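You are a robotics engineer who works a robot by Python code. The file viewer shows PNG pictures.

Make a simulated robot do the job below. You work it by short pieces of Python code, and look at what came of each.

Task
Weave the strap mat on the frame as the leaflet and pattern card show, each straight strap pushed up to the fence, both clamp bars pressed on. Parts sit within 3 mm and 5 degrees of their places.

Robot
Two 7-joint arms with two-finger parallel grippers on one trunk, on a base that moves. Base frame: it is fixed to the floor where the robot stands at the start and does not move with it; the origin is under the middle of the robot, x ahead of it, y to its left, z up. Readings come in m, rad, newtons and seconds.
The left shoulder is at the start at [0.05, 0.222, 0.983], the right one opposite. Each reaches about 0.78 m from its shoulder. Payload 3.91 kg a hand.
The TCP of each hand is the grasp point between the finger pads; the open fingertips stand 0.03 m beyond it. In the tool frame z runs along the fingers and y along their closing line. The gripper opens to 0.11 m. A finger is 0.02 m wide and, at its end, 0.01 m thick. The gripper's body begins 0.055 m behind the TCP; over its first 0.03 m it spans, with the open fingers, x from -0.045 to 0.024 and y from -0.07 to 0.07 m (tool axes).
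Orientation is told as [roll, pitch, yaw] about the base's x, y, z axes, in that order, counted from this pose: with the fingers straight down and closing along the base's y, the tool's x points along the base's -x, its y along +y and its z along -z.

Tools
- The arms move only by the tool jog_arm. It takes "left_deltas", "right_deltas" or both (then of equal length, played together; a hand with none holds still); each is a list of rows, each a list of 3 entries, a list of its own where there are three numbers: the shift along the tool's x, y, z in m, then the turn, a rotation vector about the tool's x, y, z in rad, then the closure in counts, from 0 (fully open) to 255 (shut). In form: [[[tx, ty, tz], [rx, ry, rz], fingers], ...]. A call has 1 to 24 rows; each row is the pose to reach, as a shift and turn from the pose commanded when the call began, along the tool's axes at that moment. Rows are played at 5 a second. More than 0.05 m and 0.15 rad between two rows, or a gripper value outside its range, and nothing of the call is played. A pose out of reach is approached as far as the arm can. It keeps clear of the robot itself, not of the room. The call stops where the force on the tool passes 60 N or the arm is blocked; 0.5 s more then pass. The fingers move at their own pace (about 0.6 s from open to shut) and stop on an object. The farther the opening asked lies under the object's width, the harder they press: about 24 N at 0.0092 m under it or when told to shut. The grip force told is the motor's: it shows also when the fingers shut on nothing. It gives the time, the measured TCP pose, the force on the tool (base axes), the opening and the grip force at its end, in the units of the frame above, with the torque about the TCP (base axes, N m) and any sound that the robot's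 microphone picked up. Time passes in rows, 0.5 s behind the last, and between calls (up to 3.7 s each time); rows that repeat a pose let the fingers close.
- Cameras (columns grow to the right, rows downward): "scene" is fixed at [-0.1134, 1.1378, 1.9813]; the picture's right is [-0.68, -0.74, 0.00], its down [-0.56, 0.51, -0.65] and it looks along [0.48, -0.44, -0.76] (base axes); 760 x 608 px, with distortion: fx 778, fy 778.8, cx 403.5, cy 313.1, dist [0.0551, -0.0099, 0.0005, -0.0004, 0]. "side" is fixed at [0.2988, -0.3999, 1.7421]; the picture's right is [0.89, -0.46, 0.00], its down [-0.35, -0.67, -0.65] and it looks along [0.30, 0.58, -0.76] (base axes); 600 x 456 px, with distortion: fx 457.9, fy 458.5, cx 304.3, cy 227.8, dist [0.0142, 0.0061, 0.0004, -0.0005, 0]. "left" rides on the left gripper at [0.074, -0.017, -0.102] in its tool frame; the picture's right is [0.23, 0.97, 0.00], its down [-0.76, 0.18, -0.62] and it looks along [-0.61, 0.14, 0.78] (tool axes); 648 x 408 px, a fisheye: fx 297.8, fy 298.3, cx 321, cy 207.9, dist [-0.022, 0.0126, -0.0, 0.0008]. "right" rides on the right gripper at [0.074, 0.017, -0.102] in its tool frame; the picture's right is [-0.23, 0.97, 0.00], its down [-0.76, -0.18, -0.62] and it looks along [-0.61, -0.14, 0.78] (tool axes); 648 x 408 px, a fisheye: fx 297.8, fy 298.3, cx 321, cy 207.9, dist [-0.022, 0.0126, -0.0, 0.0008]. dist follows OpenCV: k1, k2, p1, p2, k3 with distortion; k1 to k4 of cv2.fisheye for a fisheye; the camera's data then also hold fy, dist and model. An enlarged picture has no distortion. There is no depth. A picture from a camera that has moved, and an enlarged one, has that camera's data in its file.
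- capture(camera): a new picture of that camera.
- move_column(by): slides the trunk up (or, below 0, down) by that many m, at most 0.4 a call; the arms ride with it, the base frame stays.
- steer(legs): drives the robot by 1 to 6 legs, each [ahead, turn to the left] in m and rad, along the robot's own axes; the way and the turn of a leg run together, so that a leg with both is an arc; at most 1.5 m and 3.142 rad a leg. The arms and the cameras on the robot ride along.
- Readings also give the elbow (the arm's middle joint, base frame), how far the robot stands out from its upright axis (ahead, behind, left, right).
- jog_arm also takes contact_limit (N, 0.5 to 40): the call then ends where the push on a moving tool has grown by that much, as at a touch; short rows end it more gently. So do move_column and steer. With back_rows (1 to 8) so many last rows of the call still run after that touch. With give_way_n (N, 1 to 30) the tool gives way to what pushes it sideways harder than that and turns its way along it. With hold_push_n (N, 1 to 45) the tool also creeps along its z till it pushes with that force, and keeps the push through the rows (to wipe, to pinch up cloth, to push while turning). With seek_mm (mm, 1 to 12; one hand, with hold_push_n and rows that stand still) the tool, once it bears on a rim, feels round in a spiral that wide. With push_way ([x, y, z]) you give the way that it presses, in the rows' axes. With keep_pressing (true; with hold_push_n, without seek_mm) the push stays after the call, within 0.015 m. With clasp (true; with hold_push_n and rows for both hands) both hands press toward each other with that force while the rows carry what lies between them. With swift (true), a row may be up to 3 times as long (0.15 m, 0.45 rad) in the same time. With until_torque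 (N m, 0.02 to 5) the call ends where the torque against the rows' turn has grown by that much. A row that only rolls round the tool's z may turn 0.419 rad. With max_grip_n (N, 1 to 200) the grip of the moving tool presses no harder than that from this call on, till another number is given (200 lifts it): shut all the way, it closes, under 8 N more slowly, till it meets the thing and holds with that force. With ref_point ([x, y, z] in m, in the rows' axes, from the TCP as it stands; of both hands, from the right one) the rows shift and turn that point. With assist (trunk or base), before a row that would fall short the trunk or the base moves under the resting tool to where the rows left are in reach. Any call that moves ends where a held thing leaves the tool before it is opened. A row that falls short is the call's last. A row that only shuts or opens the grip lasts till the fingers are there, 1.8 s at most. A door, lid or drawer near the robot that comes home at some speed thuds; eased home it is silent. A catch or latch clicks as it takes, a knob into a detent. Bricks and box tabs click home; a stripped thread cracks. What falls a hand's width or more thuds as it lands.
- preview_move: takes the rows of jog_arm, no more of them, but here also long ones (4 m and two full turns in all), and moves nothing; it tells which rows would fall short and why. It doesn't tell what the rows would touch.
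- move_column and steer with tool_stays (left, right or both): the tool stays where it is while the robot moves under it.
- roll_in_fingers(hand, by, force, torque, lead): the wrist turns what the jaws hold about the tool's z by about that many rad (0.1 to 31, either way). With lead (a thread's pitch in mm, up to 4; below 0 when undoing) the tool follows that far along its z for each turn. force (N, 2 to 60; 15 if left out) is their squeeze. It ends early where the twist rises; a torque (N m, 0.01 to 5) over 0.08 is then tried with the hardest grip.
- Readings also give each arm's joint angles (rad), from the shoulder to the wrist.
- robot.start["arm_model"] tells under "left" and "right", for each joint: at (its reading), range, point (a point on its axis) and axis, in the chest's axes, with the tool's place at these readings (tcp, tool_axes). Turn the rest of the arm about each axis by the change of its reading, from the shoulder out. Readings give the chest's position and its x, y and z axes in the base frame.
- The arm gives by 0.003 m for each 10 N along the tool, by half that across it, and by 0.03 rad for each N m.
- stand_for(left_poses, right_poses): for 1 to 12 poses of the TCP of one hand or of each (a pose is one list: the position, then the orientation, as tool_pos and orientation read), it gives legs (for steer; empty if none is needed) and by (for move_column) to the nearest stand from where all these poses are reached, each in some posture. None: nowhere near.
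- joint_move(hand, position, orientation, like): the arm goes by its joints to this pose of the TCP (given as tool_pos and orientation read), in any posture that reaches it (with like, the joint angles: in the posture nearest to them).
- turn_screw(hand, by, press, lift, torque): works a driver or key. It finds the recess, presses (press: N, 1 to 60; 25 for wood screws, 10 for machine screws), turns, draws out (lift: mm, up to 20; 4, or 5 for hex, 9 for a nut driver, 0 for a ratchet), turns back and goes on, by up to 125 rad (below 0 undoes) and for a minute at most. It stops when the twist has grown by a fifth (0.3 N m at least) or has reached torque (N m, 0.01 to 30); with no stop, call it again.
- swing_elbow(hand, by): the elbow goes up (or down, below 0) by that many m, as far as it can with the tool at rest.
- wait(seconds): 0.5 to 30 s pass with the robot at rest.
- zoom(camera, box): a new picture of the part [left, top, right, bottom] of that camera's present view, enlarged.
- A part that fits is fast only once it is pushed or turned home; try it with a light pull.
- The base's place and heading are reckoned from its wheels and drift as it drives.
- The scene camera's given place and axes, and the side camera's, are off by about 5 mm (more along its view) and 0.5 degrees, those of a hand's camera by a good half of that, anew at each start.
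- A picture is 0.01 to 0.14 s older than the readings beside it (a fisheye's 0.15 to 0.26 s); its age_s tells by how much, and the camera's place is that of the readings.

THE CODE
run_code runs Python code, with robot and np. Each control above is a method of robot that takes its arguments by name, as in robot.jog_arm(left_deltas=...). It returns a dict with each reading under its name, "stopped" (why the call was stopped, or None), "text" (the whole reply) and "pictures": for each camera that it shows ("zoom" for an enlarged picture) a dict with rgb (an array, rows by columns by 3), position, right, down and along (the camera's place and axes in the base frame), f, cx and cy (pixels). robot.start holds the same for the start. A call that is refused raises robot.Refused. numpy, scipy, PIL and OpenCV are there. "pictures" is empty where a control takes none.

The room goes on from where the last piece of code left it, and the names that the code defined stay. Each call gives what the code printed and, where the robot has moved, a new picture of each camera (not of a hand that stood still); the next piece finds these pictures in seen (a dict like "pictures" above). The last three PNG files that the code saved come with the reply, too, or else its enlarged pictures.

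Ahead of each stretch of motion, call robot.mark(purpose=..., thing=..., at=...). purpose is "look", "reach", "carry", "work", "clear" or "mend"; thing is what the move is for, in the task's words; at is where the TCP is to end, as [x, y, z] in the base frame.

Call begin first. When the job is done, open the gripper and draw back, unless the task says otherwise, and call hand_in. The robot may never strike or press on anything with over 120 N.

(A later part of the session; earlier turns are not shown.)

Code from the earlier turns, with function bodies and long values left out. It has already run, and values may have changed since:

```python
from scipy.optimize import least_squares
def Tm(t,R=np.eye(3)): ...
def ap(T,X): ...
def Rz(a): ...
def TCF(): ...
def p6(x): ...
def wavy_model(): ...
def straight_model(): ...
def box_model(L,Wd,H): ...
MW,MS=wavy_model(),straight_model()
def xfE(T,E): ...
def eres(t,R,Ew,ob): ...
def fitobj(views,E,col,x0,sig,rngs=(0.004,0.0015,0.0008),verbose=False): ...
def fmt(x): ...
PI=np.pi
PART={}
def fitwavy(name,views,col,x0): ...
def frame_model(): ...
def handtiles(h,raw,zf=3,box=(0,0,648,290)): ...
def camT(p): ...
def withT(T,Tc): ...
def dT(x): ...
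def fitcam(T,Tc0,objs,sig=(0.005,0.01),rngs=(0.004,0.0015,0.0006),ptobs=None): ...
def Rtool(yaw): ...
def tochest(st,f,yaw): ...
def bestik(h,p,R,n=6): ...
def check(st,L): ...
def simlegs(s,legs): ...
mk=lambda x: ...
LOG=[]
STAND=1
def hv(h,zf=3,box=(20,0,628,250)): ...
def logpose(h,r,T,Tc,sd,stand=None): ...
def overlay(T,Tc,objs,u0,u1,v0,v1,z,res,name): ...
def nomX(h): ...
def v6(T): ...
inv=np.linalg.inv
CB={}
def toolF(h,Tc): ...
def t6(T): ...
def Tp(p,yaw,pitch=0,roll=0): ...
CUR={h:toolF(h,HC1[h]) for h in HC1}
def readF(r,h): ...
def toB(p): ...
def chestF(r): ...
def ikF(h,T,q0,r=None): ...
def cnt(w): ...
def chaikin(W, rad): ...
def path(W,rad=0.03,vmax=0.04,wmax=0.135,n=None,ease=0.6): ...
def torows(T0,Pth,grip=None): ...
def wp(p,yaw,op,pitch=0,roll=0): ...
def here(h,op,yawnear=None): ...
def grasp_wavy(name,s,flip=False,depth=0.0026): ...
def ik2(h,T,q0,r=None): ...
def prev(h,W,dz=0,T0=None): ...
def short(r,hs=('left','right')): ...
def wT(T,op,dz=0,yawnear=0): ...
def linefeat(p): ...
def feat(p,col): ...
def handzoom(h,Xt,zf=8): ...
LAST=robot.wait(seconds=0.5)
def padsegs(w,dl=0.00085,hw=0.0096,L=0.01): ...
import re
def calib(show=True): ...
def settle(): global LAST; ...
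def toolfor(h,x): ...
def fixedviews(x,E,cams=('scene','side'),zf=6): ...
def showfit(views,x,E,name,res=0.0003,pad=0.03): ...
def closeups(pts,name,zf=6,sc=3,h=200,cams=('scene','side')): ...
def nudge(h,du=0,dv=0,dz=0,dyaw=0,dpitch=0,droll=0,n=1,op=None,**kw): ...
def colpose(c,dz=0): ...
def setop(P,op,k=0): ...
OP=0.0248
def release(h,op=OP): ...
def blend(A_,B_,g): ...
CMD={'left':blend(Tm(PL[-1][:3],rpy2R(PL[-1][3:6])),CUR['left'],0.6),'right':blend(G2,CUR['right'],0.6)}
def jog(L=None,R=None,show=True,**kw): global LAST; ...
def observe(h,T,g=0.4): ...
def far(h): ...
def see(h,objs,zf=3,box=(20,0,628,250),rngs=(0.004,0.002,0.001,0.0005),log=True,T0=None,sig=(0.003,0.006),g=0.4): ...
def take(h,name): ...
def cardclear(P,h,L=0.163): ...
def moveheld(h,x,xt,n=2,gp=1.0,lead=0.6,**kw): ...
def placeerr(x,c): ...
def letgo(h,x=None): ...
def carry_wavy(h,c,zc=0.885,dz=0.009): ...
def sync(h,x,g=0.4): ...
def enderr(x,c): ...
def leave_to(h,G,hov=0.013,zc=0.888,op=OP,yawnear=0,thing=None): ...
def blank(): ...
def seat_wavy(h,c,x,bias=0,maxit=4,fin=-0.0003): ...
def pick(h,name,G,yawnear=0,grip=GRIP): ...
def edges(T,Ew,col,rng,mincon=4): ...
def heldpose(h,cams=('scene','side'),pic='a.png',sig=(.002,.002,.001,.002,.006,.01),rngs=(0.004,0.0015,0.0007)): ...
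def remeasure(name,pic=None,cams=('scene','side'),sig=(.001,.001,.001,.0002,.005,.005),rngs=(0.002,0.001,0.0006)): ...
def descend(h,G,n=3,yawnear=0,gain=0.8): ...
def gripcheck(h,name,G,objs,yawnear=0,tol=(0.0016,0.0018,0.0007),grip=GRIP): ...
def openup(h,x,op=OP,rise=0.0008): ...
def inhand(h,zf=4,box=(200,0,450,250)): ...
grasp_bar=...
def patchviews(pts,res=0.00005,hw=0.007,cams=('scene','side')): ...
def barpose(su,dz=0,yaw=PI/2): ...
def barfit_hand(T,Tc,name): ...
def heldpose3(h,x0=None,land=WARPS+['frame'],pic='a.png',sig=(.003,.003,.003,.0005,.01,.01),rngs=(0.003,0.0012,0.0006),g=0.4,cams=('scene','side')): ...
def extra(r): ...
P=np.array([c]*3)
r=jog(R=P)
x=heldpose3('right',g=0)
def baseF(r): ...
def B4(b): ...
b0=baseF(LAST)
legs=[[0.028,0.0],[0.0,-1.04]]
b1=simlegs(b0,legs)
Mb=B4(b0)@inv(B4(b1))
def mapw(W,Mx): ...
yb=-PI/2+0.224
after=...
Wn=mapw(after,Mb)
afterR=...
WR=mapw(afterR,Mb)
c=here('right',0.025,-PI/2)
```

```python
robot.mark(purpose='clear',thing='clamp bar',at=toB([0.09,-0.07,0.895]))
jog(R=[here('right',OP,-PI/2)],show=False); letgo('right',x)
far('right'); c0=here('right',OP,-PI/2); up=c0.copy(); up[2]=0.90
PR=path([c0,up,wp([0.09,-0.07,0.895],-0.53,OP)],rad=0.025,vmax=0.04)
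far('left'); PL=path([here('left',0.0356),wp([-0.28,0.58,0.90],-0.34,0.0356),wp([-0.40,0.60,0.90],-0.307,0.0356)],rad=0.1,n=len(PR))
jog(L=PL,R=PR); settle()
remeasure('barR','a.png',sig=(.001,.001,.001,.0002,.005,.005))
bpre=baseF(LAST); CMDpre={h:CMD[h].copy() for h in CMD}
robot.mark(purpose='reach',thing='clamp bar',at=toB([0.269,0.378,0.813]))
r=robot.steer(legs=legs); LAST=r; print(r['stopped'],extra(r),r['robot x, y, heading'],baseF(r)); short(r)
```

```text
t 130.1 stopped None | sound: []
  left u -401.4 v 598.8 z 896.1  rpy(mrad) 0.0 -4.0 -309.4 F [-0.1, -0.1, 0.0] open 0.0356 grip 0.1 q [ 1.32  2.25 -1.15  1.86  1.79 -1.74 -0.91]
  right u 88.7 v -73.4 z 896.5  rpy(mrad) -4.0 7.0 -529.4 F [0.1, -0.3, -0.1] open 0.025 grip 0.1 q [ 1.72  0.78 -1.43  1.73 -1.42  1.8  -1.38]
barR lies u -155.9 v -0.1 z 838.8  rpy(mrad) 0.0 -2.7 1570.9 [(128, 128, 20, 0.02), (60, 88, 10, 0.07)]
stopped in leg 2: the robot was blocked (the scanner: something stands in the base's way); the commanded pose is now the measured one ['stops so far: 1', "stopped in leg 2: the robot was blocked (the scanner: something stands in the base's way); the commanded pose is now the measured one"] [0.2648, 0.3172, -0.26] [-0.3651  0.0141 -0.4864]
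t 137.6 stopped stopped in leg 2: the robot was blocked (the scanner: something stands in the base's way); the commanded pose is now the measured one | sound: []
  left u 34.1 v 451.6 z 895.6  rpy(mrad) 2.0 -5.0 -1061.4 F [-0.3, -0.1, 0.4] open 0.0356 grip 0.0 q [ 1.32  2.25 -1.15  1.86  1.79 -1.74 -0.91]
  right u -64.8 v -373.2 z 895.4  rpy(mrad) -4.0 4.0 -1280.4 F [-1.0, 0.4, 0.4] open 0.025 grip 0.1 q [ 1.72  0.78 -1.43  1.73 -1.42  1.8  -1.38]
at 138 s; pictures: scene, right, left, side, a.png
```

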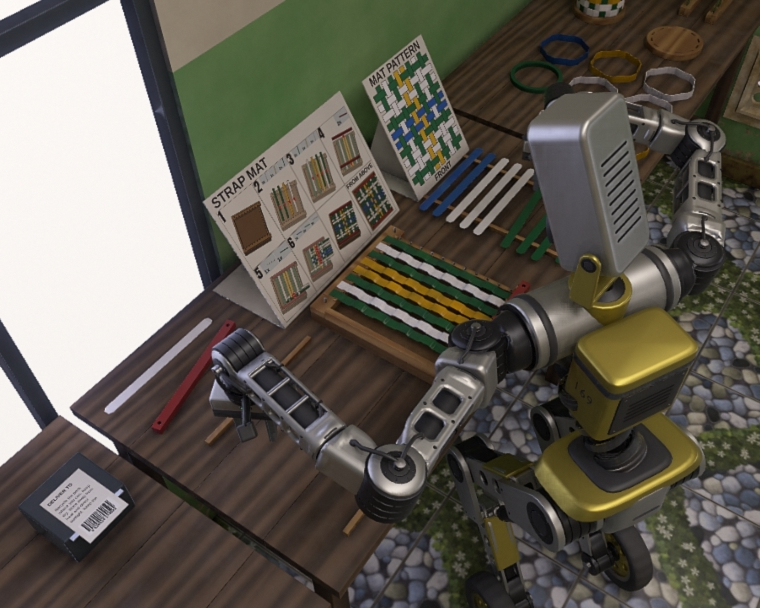

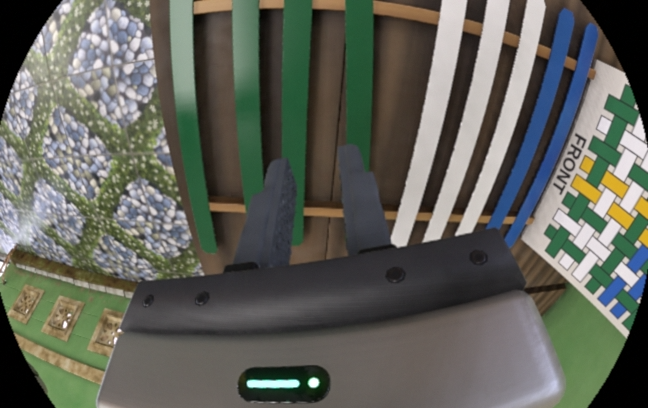

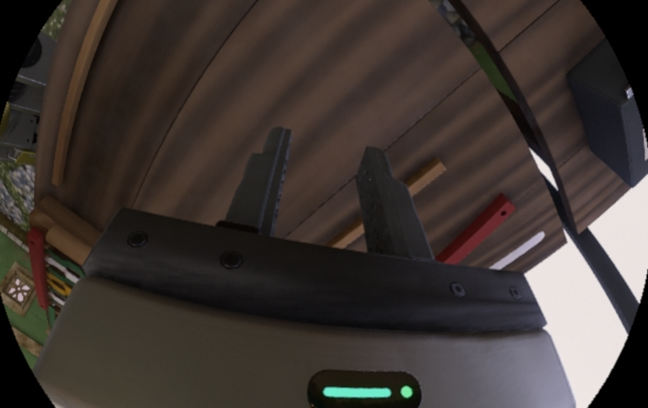

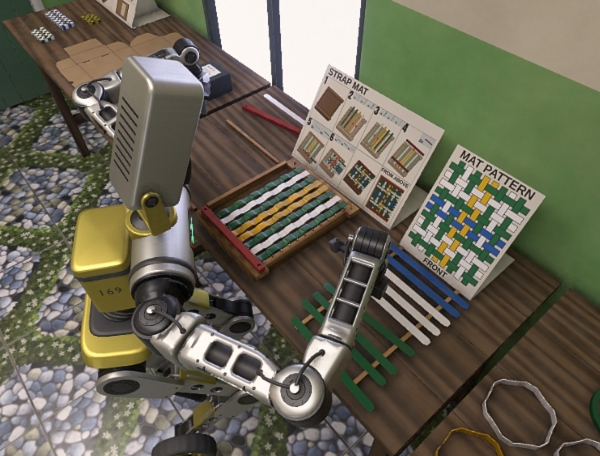

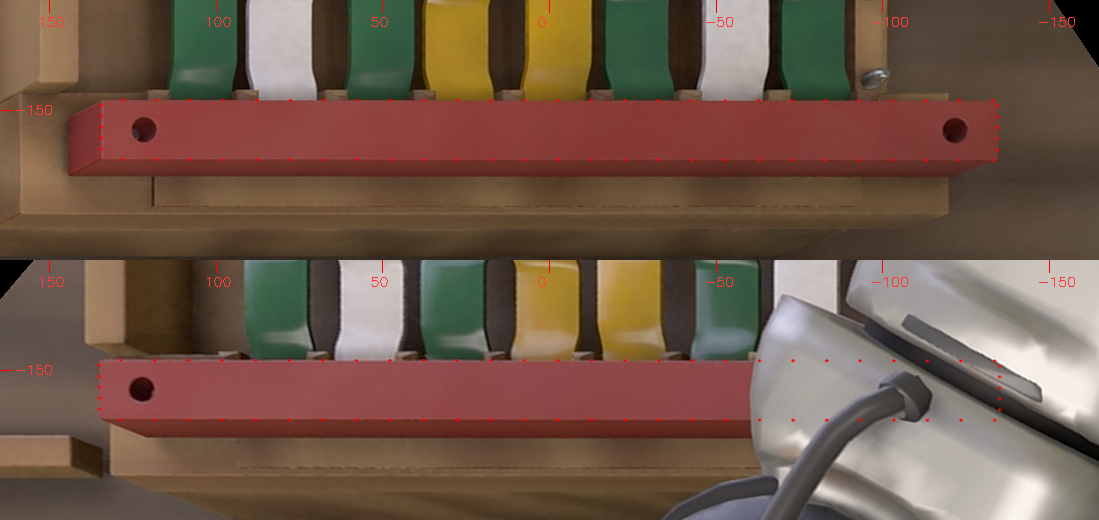

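```python
STAND=2; CB[2]=CB[1].copy(); settle()
for h in CUR: CUR[h]=readF(LAST,h); CMD[h]=CUR[h].copy()
T,Tc=see('right',['G1','G2','G3','G4','W1','W2','W3','B1','B2','planks'],g=0.8,rngs=(0.006,0.003,0.0012,0.0006),sig=(0.005,0.008))
T2,Tc2=see('left',['barL','W4','planks','barR','frame'],g=0.8,rngs=(0.006,0.003,0.0012,0.0006),sig=(0.005,0.005),log=False)
calib(); print(baseF(LAST))
overlay(T2,Tc2,[PART[k] for k in ('barL','W4','planks')],-0.1,0.4,0.2,0.6,0.7773,0.0008,'a.png')
far('left')
after=[wp([0.269,0.378,0.87],yb,0.03),wp([0.269,0.378,0.813],yb,0.03),wp([0.269,0.378,0.88],yb,0),wp([0.14,0.33,0.89],-PI/2,0),wp([0.14,0.15,0.89],-PI/2,0),wp([0.156,0,0.88],-PI/2,0),wp([0.156,0,0.85],-PI/2,0),wp([0.156,0,0.89],-PI/2,0.03),
       wp([0.15,0.3,0.88],-PI/2,0.03),wp([0.347,0.31,0.83],-PI/2,0.03),wp([0.347,0.31,0.805],-PI/2,0.03),wp([0.347,0.31,0.84],-PI/2,0),wp([0.12,0.28,0.89],-PI/2,0),wp([0.05,0.0,0.89],-PI/2,0),wp([-0.0945,-0.35,0.88],-PI/2,0),wp([-0.0945,-0.35,0.85],-PI/2,0),wp([-0.0945,-0.15,0.85],-PI/2,0)]
for k in (8,12,14,17): print(k,prev('left',after[:k]))
for f in ([0.347,0.31,0.807],[0.347,0.29,0.807],[0.347,0.35,0.807],[-0.0945,-0.35,0.85],[-0.0945,-0.33,0.85]):
    q,e,P=ikF('left',Tp(f,-PI/2),[1.7,0.9,-1.5,1.0,1.7,-1.6,0.0]); print(f,np.round(q,2),round(e,4),np.linalg.norm(P[5]-P[1]))
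```

```text
right seen u -66.5 v -375.1 z 896.6  rpy(mrad) -4.0 6.0 -1287.1 sd [0.05 0.08 0.03 0.28 0.15 0.17] G1 74/76 G2 99/99 G3 92/93 G4 25/82 W1 17/104 W2 65/108 W3 108/110 B1 61/109 B2 65/101 planks 64/80
   vs CMD [-1.8 -1.9  1.2  1.9  0.6 -6.8]
left seen u 38.1 v 447.4 z 896.7  rpy(mrad) -0.1 -2.6 -1067.7 sd [0.05 0.1  0.03 0.35 0.09 0.12] barL 44/52 W4 24/35 planks 102/109 barR 27/62 frame 18/33
   vs CMD [ 4.  -4.2  1.   1.1  3.  -6.3]
{'left': array([  68.3253,  -17.8455, -100.5745]), 'right': array([  78.6851,   20.2972, -105.5507])} pad 0.7807066046989702 9.68415064630913 CB [-2.648  -0.3917  6.9172  2.3051 -3.2155  8.2903  4.6537 -2.3772  8.4585 -1.851 ]
[-0.3648  0.0154 -0.4928]
8 every row is in reach
12 every row is in reach
14 every row is in reach
17 left hand would fall short: row 15, 16, 17 (row 15: the arm would meet the other arm; short by 0.096 m and 0.0 rad; another posture of the arm reaches the last pose; with assist the robot looks for a place from which the rows are in reach)
[0.347, 0.31, 0.807] [ 1.58  0.97 -1.51  0.51  1.51 -1.61 -1.54] 0.0 0.577031690625842
[0.347, 0.29, 0.807] [ 1.58  0.97 -1.52  0.58  1.52 -1.61 -1.47] 0.0 0.5729412166656971
[0.347, 0.35, 0.807] [ 1.57  0.86 -1.28  0.16  1.29 -1.61 -1.78] 0.0002 0.5869446395960527
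[-0.0945, -0.35, 0.85] [ 1.73 -0.37 -1.58  0.87  1.72 -1.61  0.22] 0.0279 0.5479638130945399
[-0.0945, -0.33, 0.85] [ 1.74 -0.33 -1.58  1.03  1.74 -1.59  0.29] 0.0 0.5294365018683158
at 138 s; pictures: scene, side, a.png
```

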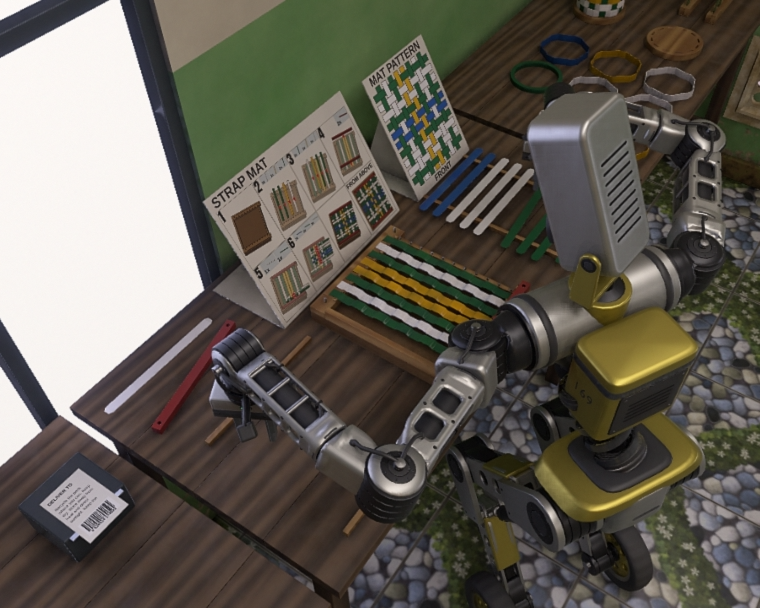

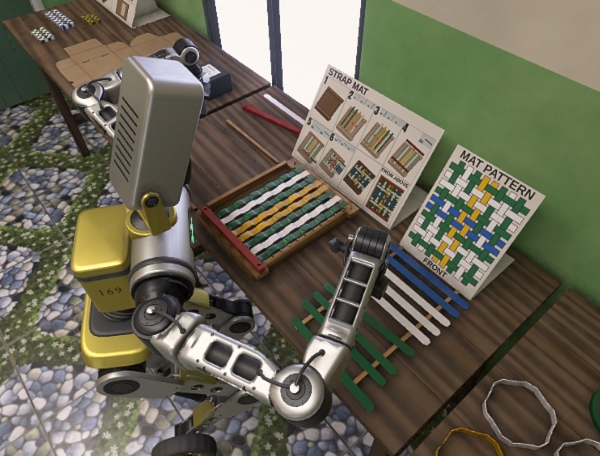

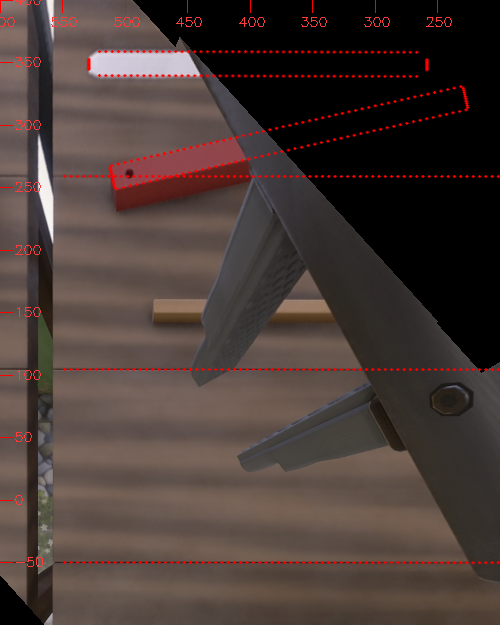

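```python
G=grasp_bar('barL',PI,tip=0.0068); print(fmt(t6(G)))
PL=setop(path([here('left',0.0356),wT(G,0.0356,0.07,-PI/2),wT(G,0.0356,0.022,-PI/2)],rad=0.04,vmax=0.04),0.030,2)
robot.mark(purpose='reach',thing='clamp bar',at=toB(G[:3,3]))
jog(L=PL); settle()
remeasure('barL',rngs=(0.004,0.0015,0.0006))
T,Tc=see('left',['barL','W4','planks'],g=0.5,sig=(0.003,0.003))
overlay(T,Tc,[PART[k] for k in ('barL','W4','planks')],0.18,0.4,0.25,0.58,0.7928,0.0004,'a.png')
```

```text
u 269.1 v 378.2 z 814.3  rpy(mrad) -0.1 1.2 -1346.7
t 140.4 stopped None | sound: []
  left u 270.0 v 378.5 z 836.9  rpy(mrad) 2.0 -5.0 -1349.8 F [0.6, -0.1, 0.0] open 0.0307 grip 0.1 q [ 1.14  1.35 -0.83  1.06  1.34 -1.8  -1.21]
barL lies u 269.1 v 378.2 z 792.8  rpy(mrad) 0.0 -0.6 1794.7 [(77, 82, 13, 0.1), (105, 105, 10, 0.04)]
left seen u 269.0 v 377.6 z 836.5  rpy(mrad) -0.1 -1.8 -1348.5 sd [0.05 0.18 0.15 0.33 0.33 0.37] barL 78/87 W4 67/67 planks 72/73
   vs CMD [-0.1 -0.6  0.3 -2.9 -0.7 -1.8]
at 141 s; pictures: scene, left, side, a.png
```

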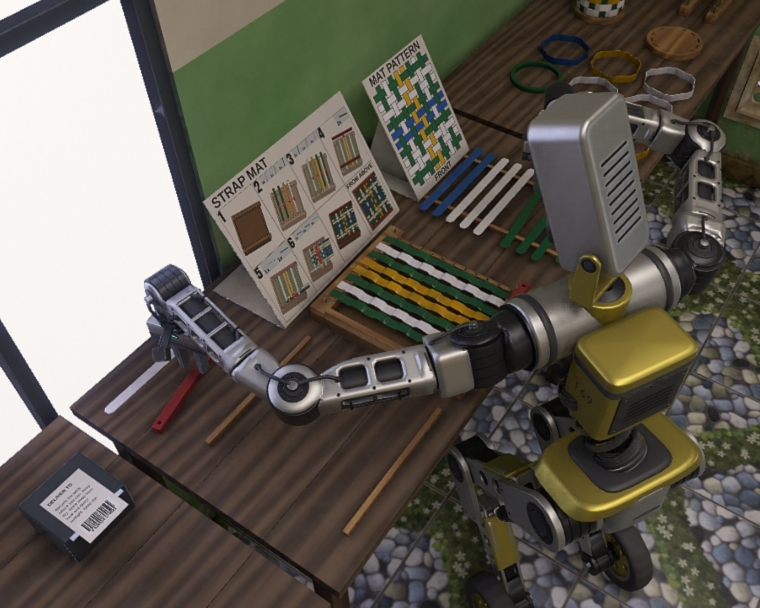

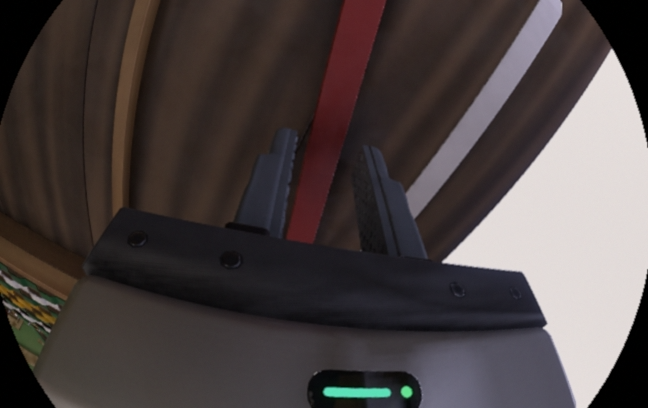

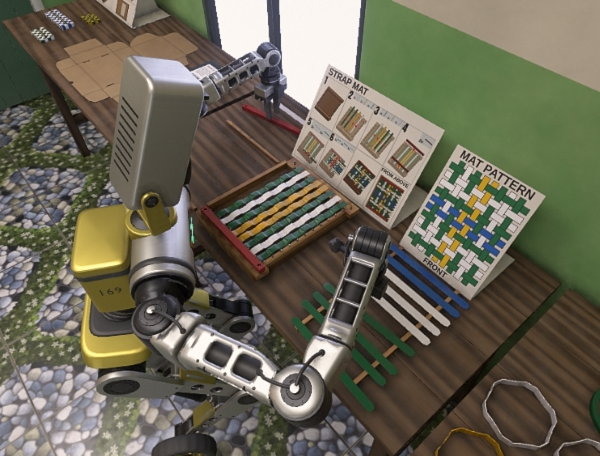

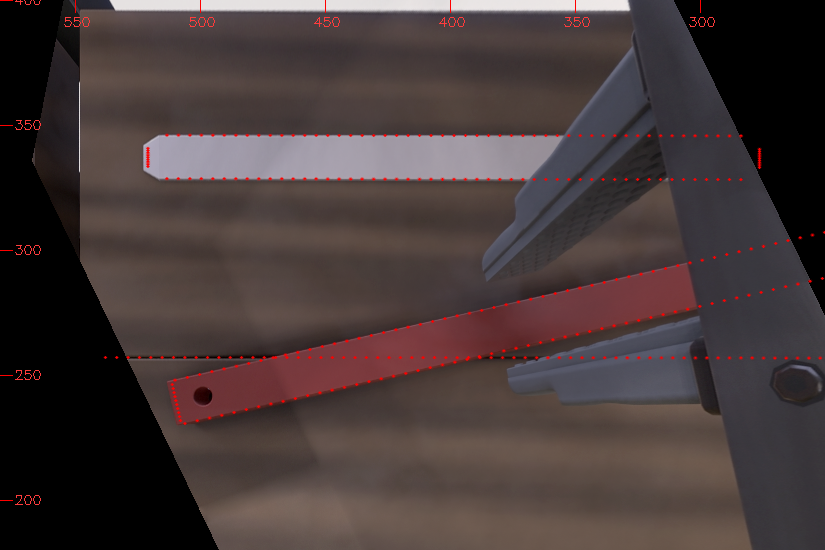

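```python
def fitcam(T,Tc0,objs,sig=(0.005,0.01),rngs=(0.004,0.0015,0.0006),ptobs=None):
    x=np.zeros(6); C_=TCF(); Ews=[(xfE(C_@p6(o['x']),o['E']),o['col']) for o in objs]
    for c in set(o['col'] for o in objs):
        for p in T: feat(p,c)
    for k,rng in enumerate([rngs[0]]+list(rngs)):
        TT=withT(T,Tc0@dT(x)); obs=[]
        for Ew,col in Ews:
            ob=edges(TT,Ew,col,rng)
            if len(ob): ob=ob[ob[:,6]>0.3*np.percentile(ob[:,6],85)]
            obs.append(ob)
        def rs(x):
            Tc=Tc0@dT(x); return [eres(Tc[:3,3],Tc[:3,:3],Ew,ob) if len(ob) else np.zeros(0) for (Ew,c),ob in zip(Ews,obs)]
        def f(x): return np.concatenate([np.concatenate(rs(x))/(0.0001+rng*(0.15 if k<2 else 0.05)),x[:3]/sig[0],x[3:]/sig[1]])
        s=least_squares(f,x,loss='soft_l1' if k==0 else 'cauchy',x_scale=0.001); x=s.x
    st=[(int((np.abs(r)<0.00025).sum()),len(r)) for r in rs(x)]
    return Tc0@dT(x),st,np.sqrt(np.diag(inv(s.jac.T@s.jac)))*1e3
LOG.pop(); T,Tc=see('left',['barL','W4','planks'],g=0.5,sig=(0.003,0.003))
r=jog(L=descend('left',G,n=4,yawnear=-PI/2,gain=0.9)); assert np.linalg.norm(r['left_contact_force'])<2.5
jog(L=[here('left',0,-PI/2)]); take('left','barL'); assert 0.014<LAST['left_opening']<0.019
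far('left'); Th=toolfor('left',barpose(1,0.021)); print(fmt(t6(Th)))
c0=here('left',0,-PI/2); up=c0.copy(); up[2]=0.875
PL=path([c0,up,wp([0.13,0.375,0.892],-PI/2,0),wT(Th,0,0.014,-PI/2),wT(Th,0,0,-PI/2)],rad=[0.03,0.06,0.012],vmax=0.042); print(len(PL),cardclear(PL,'left',0.137))
t=prev('left',PL); print(t); assert 'every row' in t and cardclear(PL,'left',0.137)>0.025
robot.mark(purpose='carry',thing='clamp bar',at=toB(toolfor('left',barpose(1))[:3,3]))
jog(L=PL); settle()
x=heldpose3('left')
```

```text
left seen u 269.0 v 377.6 z 836.5  rpy(mrad) -0.3 -1.7 -1348.4 sd [0.05 0.17 0.15 0.33 0.32 0.35] barL 78/86 W4 67/67 planks 74/75
   vs CMD [-0.  -0.4  0.1 -1.4 -0.1 -0.8]
t 141.9 stopped None | sound: []
  left u 269.3 v 380.0 z 813.5  rpy(mrad) 2.0 -5.0 -1349.8 F [0.4, -1.3, 0.1] open 0.0307 grip 0.0 q [ 1.08  1.37 -0.84  1.07  1.37 -1.73 -1.2 ]
t 142.5 stopped None | sound: []
  left u 269.3 v 380.0 z 813.4  rpy(mrad) 2.0 -5.0 -1349.8 F [-0.9, -0.3, 0.3] open 0.0169 grip 24.0 q [ 1.08  1.37 -0.84  1.07  1.37 -1.73 -1.2 ]
barL in hand u 0.1 v -0.0 z 21.4  rpy(mrad) 0.1 -1.1 3141.1
u 156.0 v -0.0 z 880.6  rpy(mrad) -0.1 -1.1 -1571.3
15 0.03711914648989109
every row is in reach
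t 145.9 stopped None | sound: []
  left u 155.6 v 1.8 z 880.9  rpy(mrad) 2.0 0.0 -1566.8 F [0.9, 0.1, -0.8] open 0.0169 grip 24.3 q [ 1.62  0.85 -1.36  1.68  1.63 -1.81 -0.24]
left seen u 156.0 v 1.3 z 880.8  rpy(mrad) 2.3 3.0 -1565.8 sd [0.06 0.08 0.05 0.43 0.28 0.13] Gslant 47/54 Weven 64/64 Gfar 71/73 Yeven 78/78 Yodd 65/79 Grack 65/82 Wodd 73/78 Gnear 26/59 frame 14/36
   vs CMD [ 0.   1.3  0.2  4.1 -2.5  5.5]
barL held u 156.0 v 1.3 z 859.7  rpy(mrad) -2.2 -4.7 1577.1 [(75, 79, 10, 0.04), (93, 102, 10, 0.07), (60, 64, 0, 0.05)]
   in hand u -0.1 v -0.1 z 21.0  rpy(mrad) -0.1 -1.7 3140.3
at 146 s; pictures: scene, left, side, a.png
```

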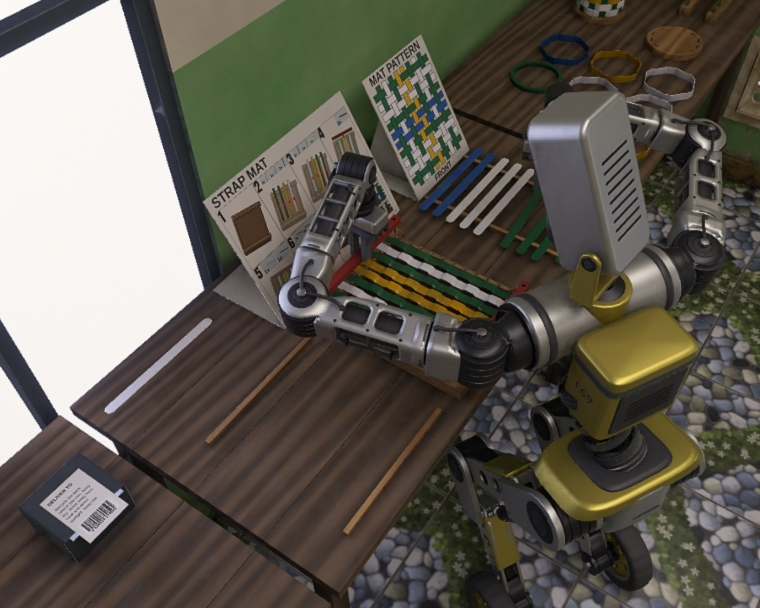

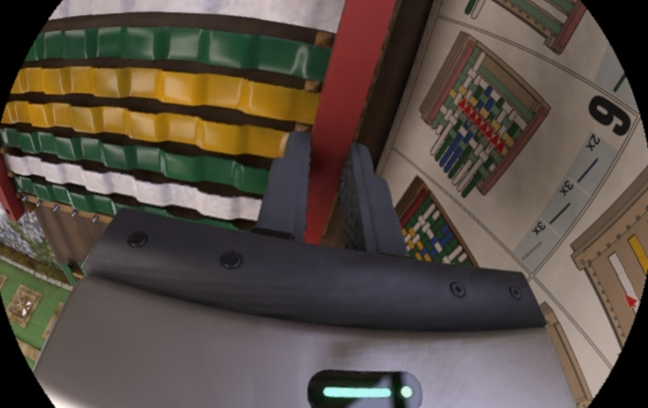

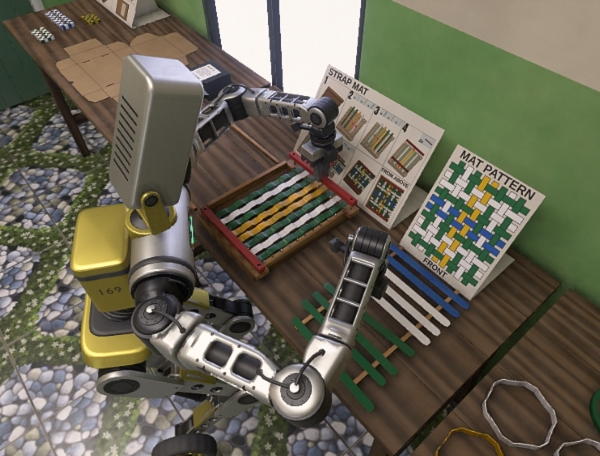

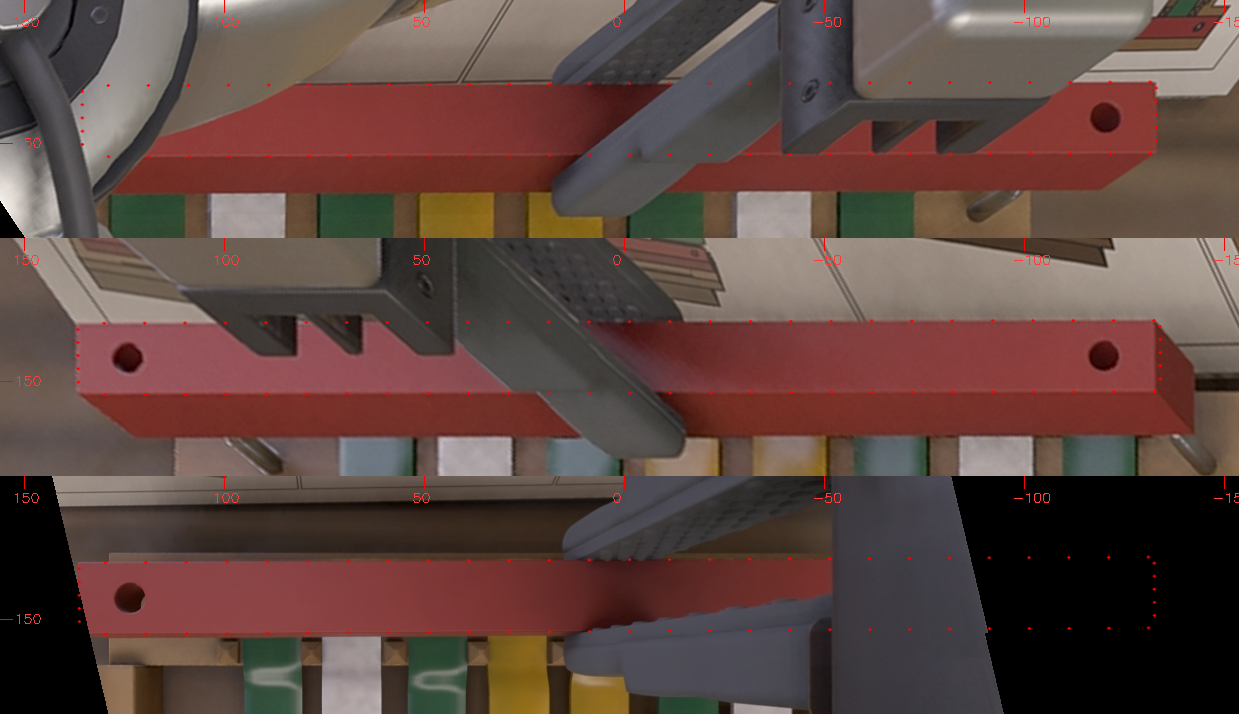

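```python
robot.mark(purpose='work',thing='clamp bar',at=toB(toolfor('left',barpose(1))[:3,3]))
xt=x.copy(); xt[1]=0.0003; xt[0]=0.156; xt[5]=x[5]-0.0045; xt[4]=x[4]+0.001; xt[2]=0.8386
c=here('left',0,-PI/2); e=wT(toolfor('left',xt),0,0,-PI/2); zs=np.r_[c[2]-0.004,c[2]-0.008,c[2]-0.012,c[2]-0.016,e[2]+0.002,e[2]-0.001,e[2]-0.003,e[2]-0.005,e[2]-0.007]
P=np.array([e]*len(zs)); P[:,2]=zs
r=jog(L=P,contact_limit=22); print(extra(r),r['left_torque']); settle(); print(LAST['left_contact_force'],LAST['left_torque'],extra(LAST))
zcmd=CUR['left'][2,3]; x=heldpose3('left',g=0)
```

```text
t 148.4 stopped None | sound: ['heard: snap']
  left u 156.6 v -0.3 z 858.9  rpy(mrad) 4.0 -5.0 -1574.8 F [-2.5, 3.6, 12.1] open 0.0169 grip 23.9 q [ 1.57  0.86 -1.37  1.69  1.6  -1.77 -0.25]
['heard: snap', 'stops so far: 1'] [-0.05, 0.15, -0.01]
[-2.4, 4.0, 12.3] [-0.02, 0.11, 0.05] ['stops so far: 1']
left seen u 156.3 v -0.0 z 859.6  rpy(mrad) 2.2 0.4 -1573.5 sd [0.06 0.07 0.05 0.45 0.31 0.14] Gslant 38/47 Weven 52/52 Gfar 59/60 Yeven 65/65 Yodd 55/73 Grack 57/78 Wodd 57/60 Gnear 20/38 frame 11/30
   vs CMD [ 0.2  0.5  7.   0.8 -1.4  0.1]
barL held u 156.1 v 0.4 z 838.9  rpy(mrad) -2.1 0.4 1570.2 [(71, 75, 10, 0.04), (75, 105, 10, 0.11), (58, 61, 0, 0.06)]
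   in hand u 0.4 v -0.2 z 20.7  rpy(mrad) -0.1 0.8 3139.5
at 149 s; pictures: scene, left, side, a.png
```

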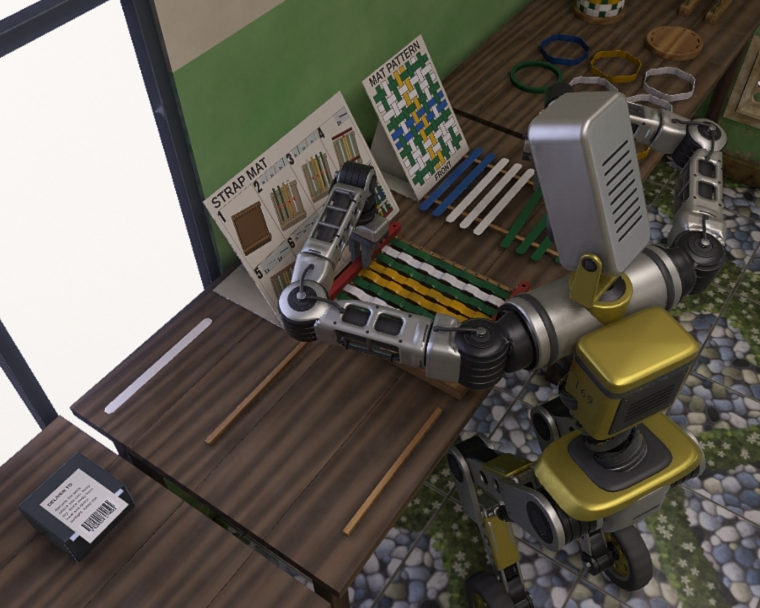

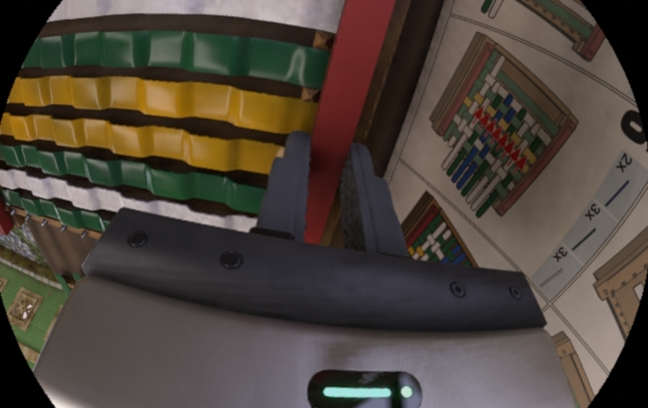

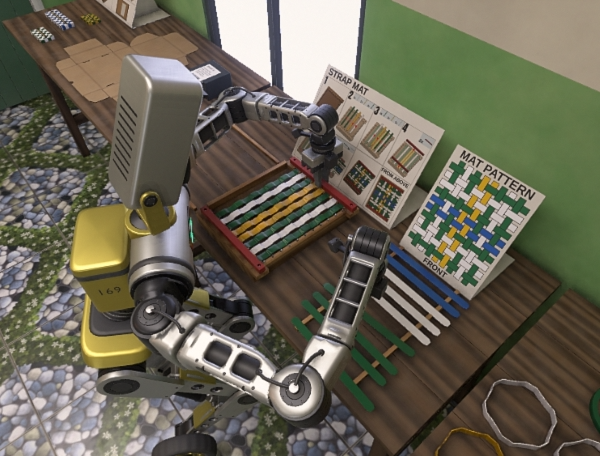

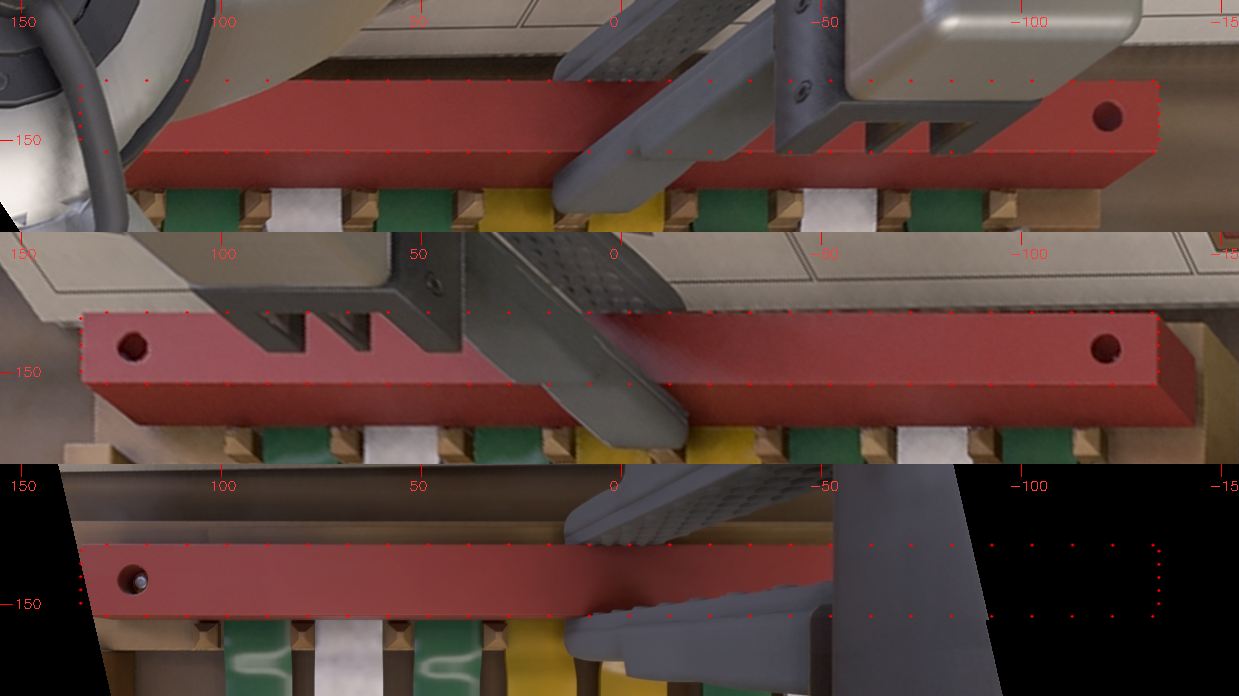

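```python
c=here('left',0,-PI/2); P=np.array([c]*3); P[:,2]+=np.array([0.0045,0.0078,0.0095])
r=jog(L=P); print(extra(r)); settle(); print(LAST['left_contact_force'],LAST['left_torque'])
CUR['left']=readF(LAST,'left'); x=heldpose3('left',g=0,pic=None)
for n in ('W4','G4','G3','G2','G1','W3','W2','W1','B2','B1'):
    old=PART[n]['x'].copy(); remeasure(n,rngs=(0.004,0.0015,0.0006),sig=(.002,.002,.0003,.0002,.003,.01)); print('    moved',np.round((PART[n]['x']-old)*1e3,1)); 
    if n!='W4': PART[n]['xnew']=PART[n]['x']; PART[n]['x']=old
blank()
```

```text
t 149.6 stopped None | sound: []
  left u 156.7 v -0.3 z 858.9  rpy(mrad) 2.0 -3.0 -1574.8 F [-2.6, 0.9, -6.5] open 0.0169 grip 24.0 q [ 1.57  0.86 -1.37  1.69  1.6  -1.77 -0.24]
['stops so far: 1']
[-2.6, 1.7, -6.4] [-0.07, -0.07, 0.08]
left seen u 155.9 v -0.1 z 859.6  rpy(mrad) 0.1 2.2 -1573.5 sd [0.06 0.07 0.06 0.46 0.37 0.15] Gslant 37/47 Weven 52/52 Gfar 60/61 Yeven 66/66 Yodd 55/72 Grack 56/78 Wodd 58/61 Gnear 19/38 frame 13/27
   vs CMD [-0.2  0.5 -2.4  2.7  0.7  0.1]
barL held u 155.7 v 0.4 z 839.5  rpy(mrad) 0.0 -3.5 1572.6 [(70, 76, 10, 0.07), (72, 107, 10, 0.08), (57, 60, 0, 0.08)]
   in hand u 0.5 v -0.2 z 20.1  rpy(mrad) -0.2 -1.3 3137.2
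W4 lies u 347.2 v 394.4 z 778.5  rpy(mrad) -0.0 -0.3 1569.7 [(69, 69, 18, 0.01), (0, 6, 0, 0.85)]
    moved [-0.  -0.  -0.   0.   0.1  0.2]
G4 lies u -174.0 v -399.4 z 791.4  rpy(mrad) 0.0 6.7 1527.7 [(2, 2, 0, 0.05), (78, 78, 18, 0.04)]
    moved [ 0.   0.  -0.1  0.  -0.4 -0.2]
G3 lies u -120.7 v -378.2 z 790.2  rpy(mrad) 0.0 2.9 1568.3 [(28, 28, 0, 0.08), (55, 55, 18, 0.02)]
    moved [ 0.1  0.3 -0.2  0.   4.4 -2.5]
G2 lies u -84.1 v -377.9 z 788.5  rpy(mrad) 0.0 -4.3 1571.7 [(50, 50, 0, 0.03), (50, 51, 18, 0.02)]
    moved [ 0.8  0.8 -1.9  0.  -2.4  0.8]
G1 lies u -35.7 v -375.3 z 789.8  rpy(mrad) 0.0 -0.1 1665.9 [(79, 80, 0, 0.05), (51, 51, 18, 0.01)]
    moved [ 0.1  0.4 -0.5  0.   2.  -1. ]
W3 lies u 22.9 v -378.5 z 790.3  rpy(mrad) -0.0 0.7 1570.3 [(108, 109, 8, 0.06), (38, 38, 9, 0.02)]
    moved [ 0.  -0.   0.1 -0.   0.3  0.1]
W2 lies u 58.6 v -378.6 z 790.5  rpy(mrad) -0.0 0.2 1569.8 [(87, 95, 9, 0.06), (41, 42, 9, 0.01)]
    moved [ 0.   0.   0.1 -0.  -0.5 -0.1]
W1 lies u 94.7 v -378.6 z 790.3  rpy(mrad) -0.0 1.1 1569.8 [(67, 68, 9, 0.02), (48, 48, 9, 0.02)]
    moved [ 0.2 -0.  -0.  -0.   0.4 -0.2]
B2 lies u 130.6 v -378.6 z 790.4  rpy(mrad) 0.0 0.0 1570.3 [(60, 60, 9, 0.02), (54, 54, 9, 0.03)]
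    moved [ 0.2  0.1 -0.1  0.   1.1 -0.6]
B1 lies u 166.3 v -378.5 z 790.6  rpy(mrad) 0.0 -0.6 1570.6 [(60, 60, 9, 0.02), (58, 58, 9, 0.02)]
    moved [ 0.   0.1  0.1  0.   0.3 -0.2]
at 150 s; pictures: scene, side, a.png
```

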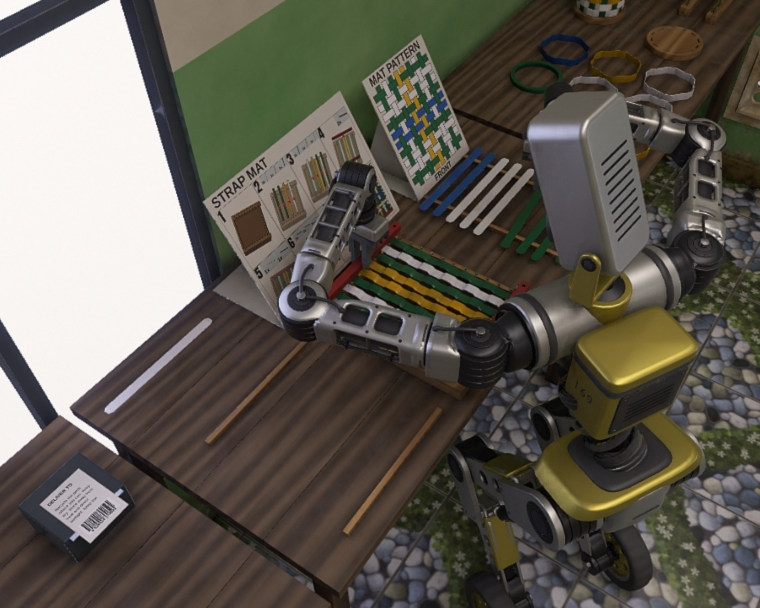

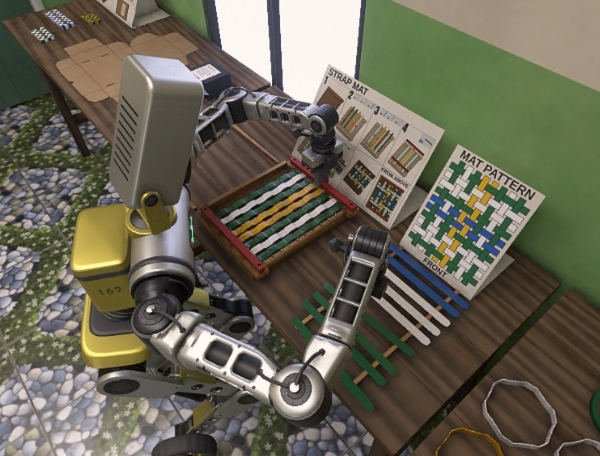

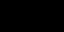

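```python
robot.mark(purpose='clear',thing='clamp bar',at=toB([0.156,0,0.885]))
jog(L=[here('left',0.028,-PI/2)],show=False); letgo('left',barpose(1,0.0006))
def grasp_straight(name,s=-0.1167,depth=0.0045): return p6(PART[name]['x'])@Tm([s,0,-depth+0.03],Rtool(PI))
PART['W4']['x'][4]=0
GW=grasp_straight('W4',-0.085,0.0012); GG=grasp_straight('G4'); print(fmt(t6(GW)),fmt(t6(GG)))
far('left'); c0=here('left',0.028,-PI/2); up=c0.copy(); up[2]=0.895
PL=path([c0,up,wp([0.15,0.32,0.885],-PI/2,0.028),wT(GW,0.028,0.04,-PI/2),wT(GW,0.028,0.015,-PI/2)],rad=[0.025,0.07,0.03],vmax=0.042)
far('right'); PR=path([here('right',OP,-PI/2),wT(GG,OP,0.055,-PI/2),wT(GG,OP,0.017,-PI/2)],rad=0.035,vmax=0.035)
PR=np.vstack([[here('right',OP,-PI/2)]*(len(PL)-len(PR)),PR])
t=prev('left',PL); print(t); assert 'every row' in t
t=prev('right',PR); print(t); assert 'every row' in t
robot.mark(purpose='reach',thing='white straight strap and green straight strap',at=toB(GW[:3,3]))
jog(L=PL,R=PR); settle()
remeasure('barL','a.png')
TL_,TcL=see('left',['W4','planks'],g=0.5,sig=(0.002,0.002))
TR_,TcR=see('right',['G1','G2','G3','W3','W2','planks'],g=0.5)
x,st=fitobj([withT(TR_,TcR)],MS,'G',PART['G4']['x'],[.002,.002,.002,.0002,.005,.01],rngs=(0.002,0.001,0.0005)); print('G4 by hand',fmt(x),st)
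overlay(TR_,TcR,[PART[k] for k in ('G4','G3','G2')],-0.22,-0.06,-0.58,-0.25,0.7903,0.0003,'b.png')
overlay(TL_,TcL,[PART[k] for k in ('W4','planks')],0.23,0.40,0.22,0.55,0.7785,0.0003,'c.png')
```

```text
u 347.1 v 309.4 z 807.3  rpy(mrad) 0.0 0.0 -1571.9 u -179.0 v -515.8 z 817.8  rpy(mrad) 0.0 -7.1 -1613.7
every row is in reach
every row is in reach
t 154.6 stopped None | sound: []
  left u 348.4 v 309.4 z 820.8  rpy(mrad) 0.0 -1.0 -1572.8 F [0.1, 0.3, 0.5] open 0.028 grip 0.1 q [ 1.58  0.94 -1.39  0.46  1.4  -1.66 -1.57]
  right u -180.2 v -516.8 z 835.1  rpy(mrad) 4.0 -9.0 -1611.8 F [-0.3, 0.2, 0.0] open 0.025 grip 0.0 q [ 1.61  1.28 -1.48  1.8  -1.54  1.69 -1.5 ]
barL lies u 156.3 v 0.4 z 838.6  rpy(mrad) -0.0 3.4 1568.5 [(109, 116, 10, 0.03), (102, 123, 18, 0.06)]
left seen u 348.0 v 308.9 z 822.9  rpy(mrad) 4.8 1.0 -1573.2 sd [0.04 0.11 0.12 0.55 0.34 0.27] W4 84/84 planks 71/72
   vs CMD [ 0.8 -0.6  0.6  1.  -4.8 -1.3]
right seen u -179.5 v -515.8 z 836.3  rpy(mrad) 0.3 -15.2 -1613.3 sd [0.03 0.1  0.22 0.82 0.56 0.26] G1 47/52 G2 58/58 G3 62/62 W3 35/40 W2 23/23 planks 39/62
   vs CMD [-0.5 -0.   1.4 -8.1  0.1  0.5]
G4 by hand u -173.8 v -399.8 z 789.6  rpy(mrad) -0.0 2.1 1528.5 [(76, 76, 9, 0.02)]
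at 155 s; pictures: scene, right, left, side, a.png, b.png, c.png
```

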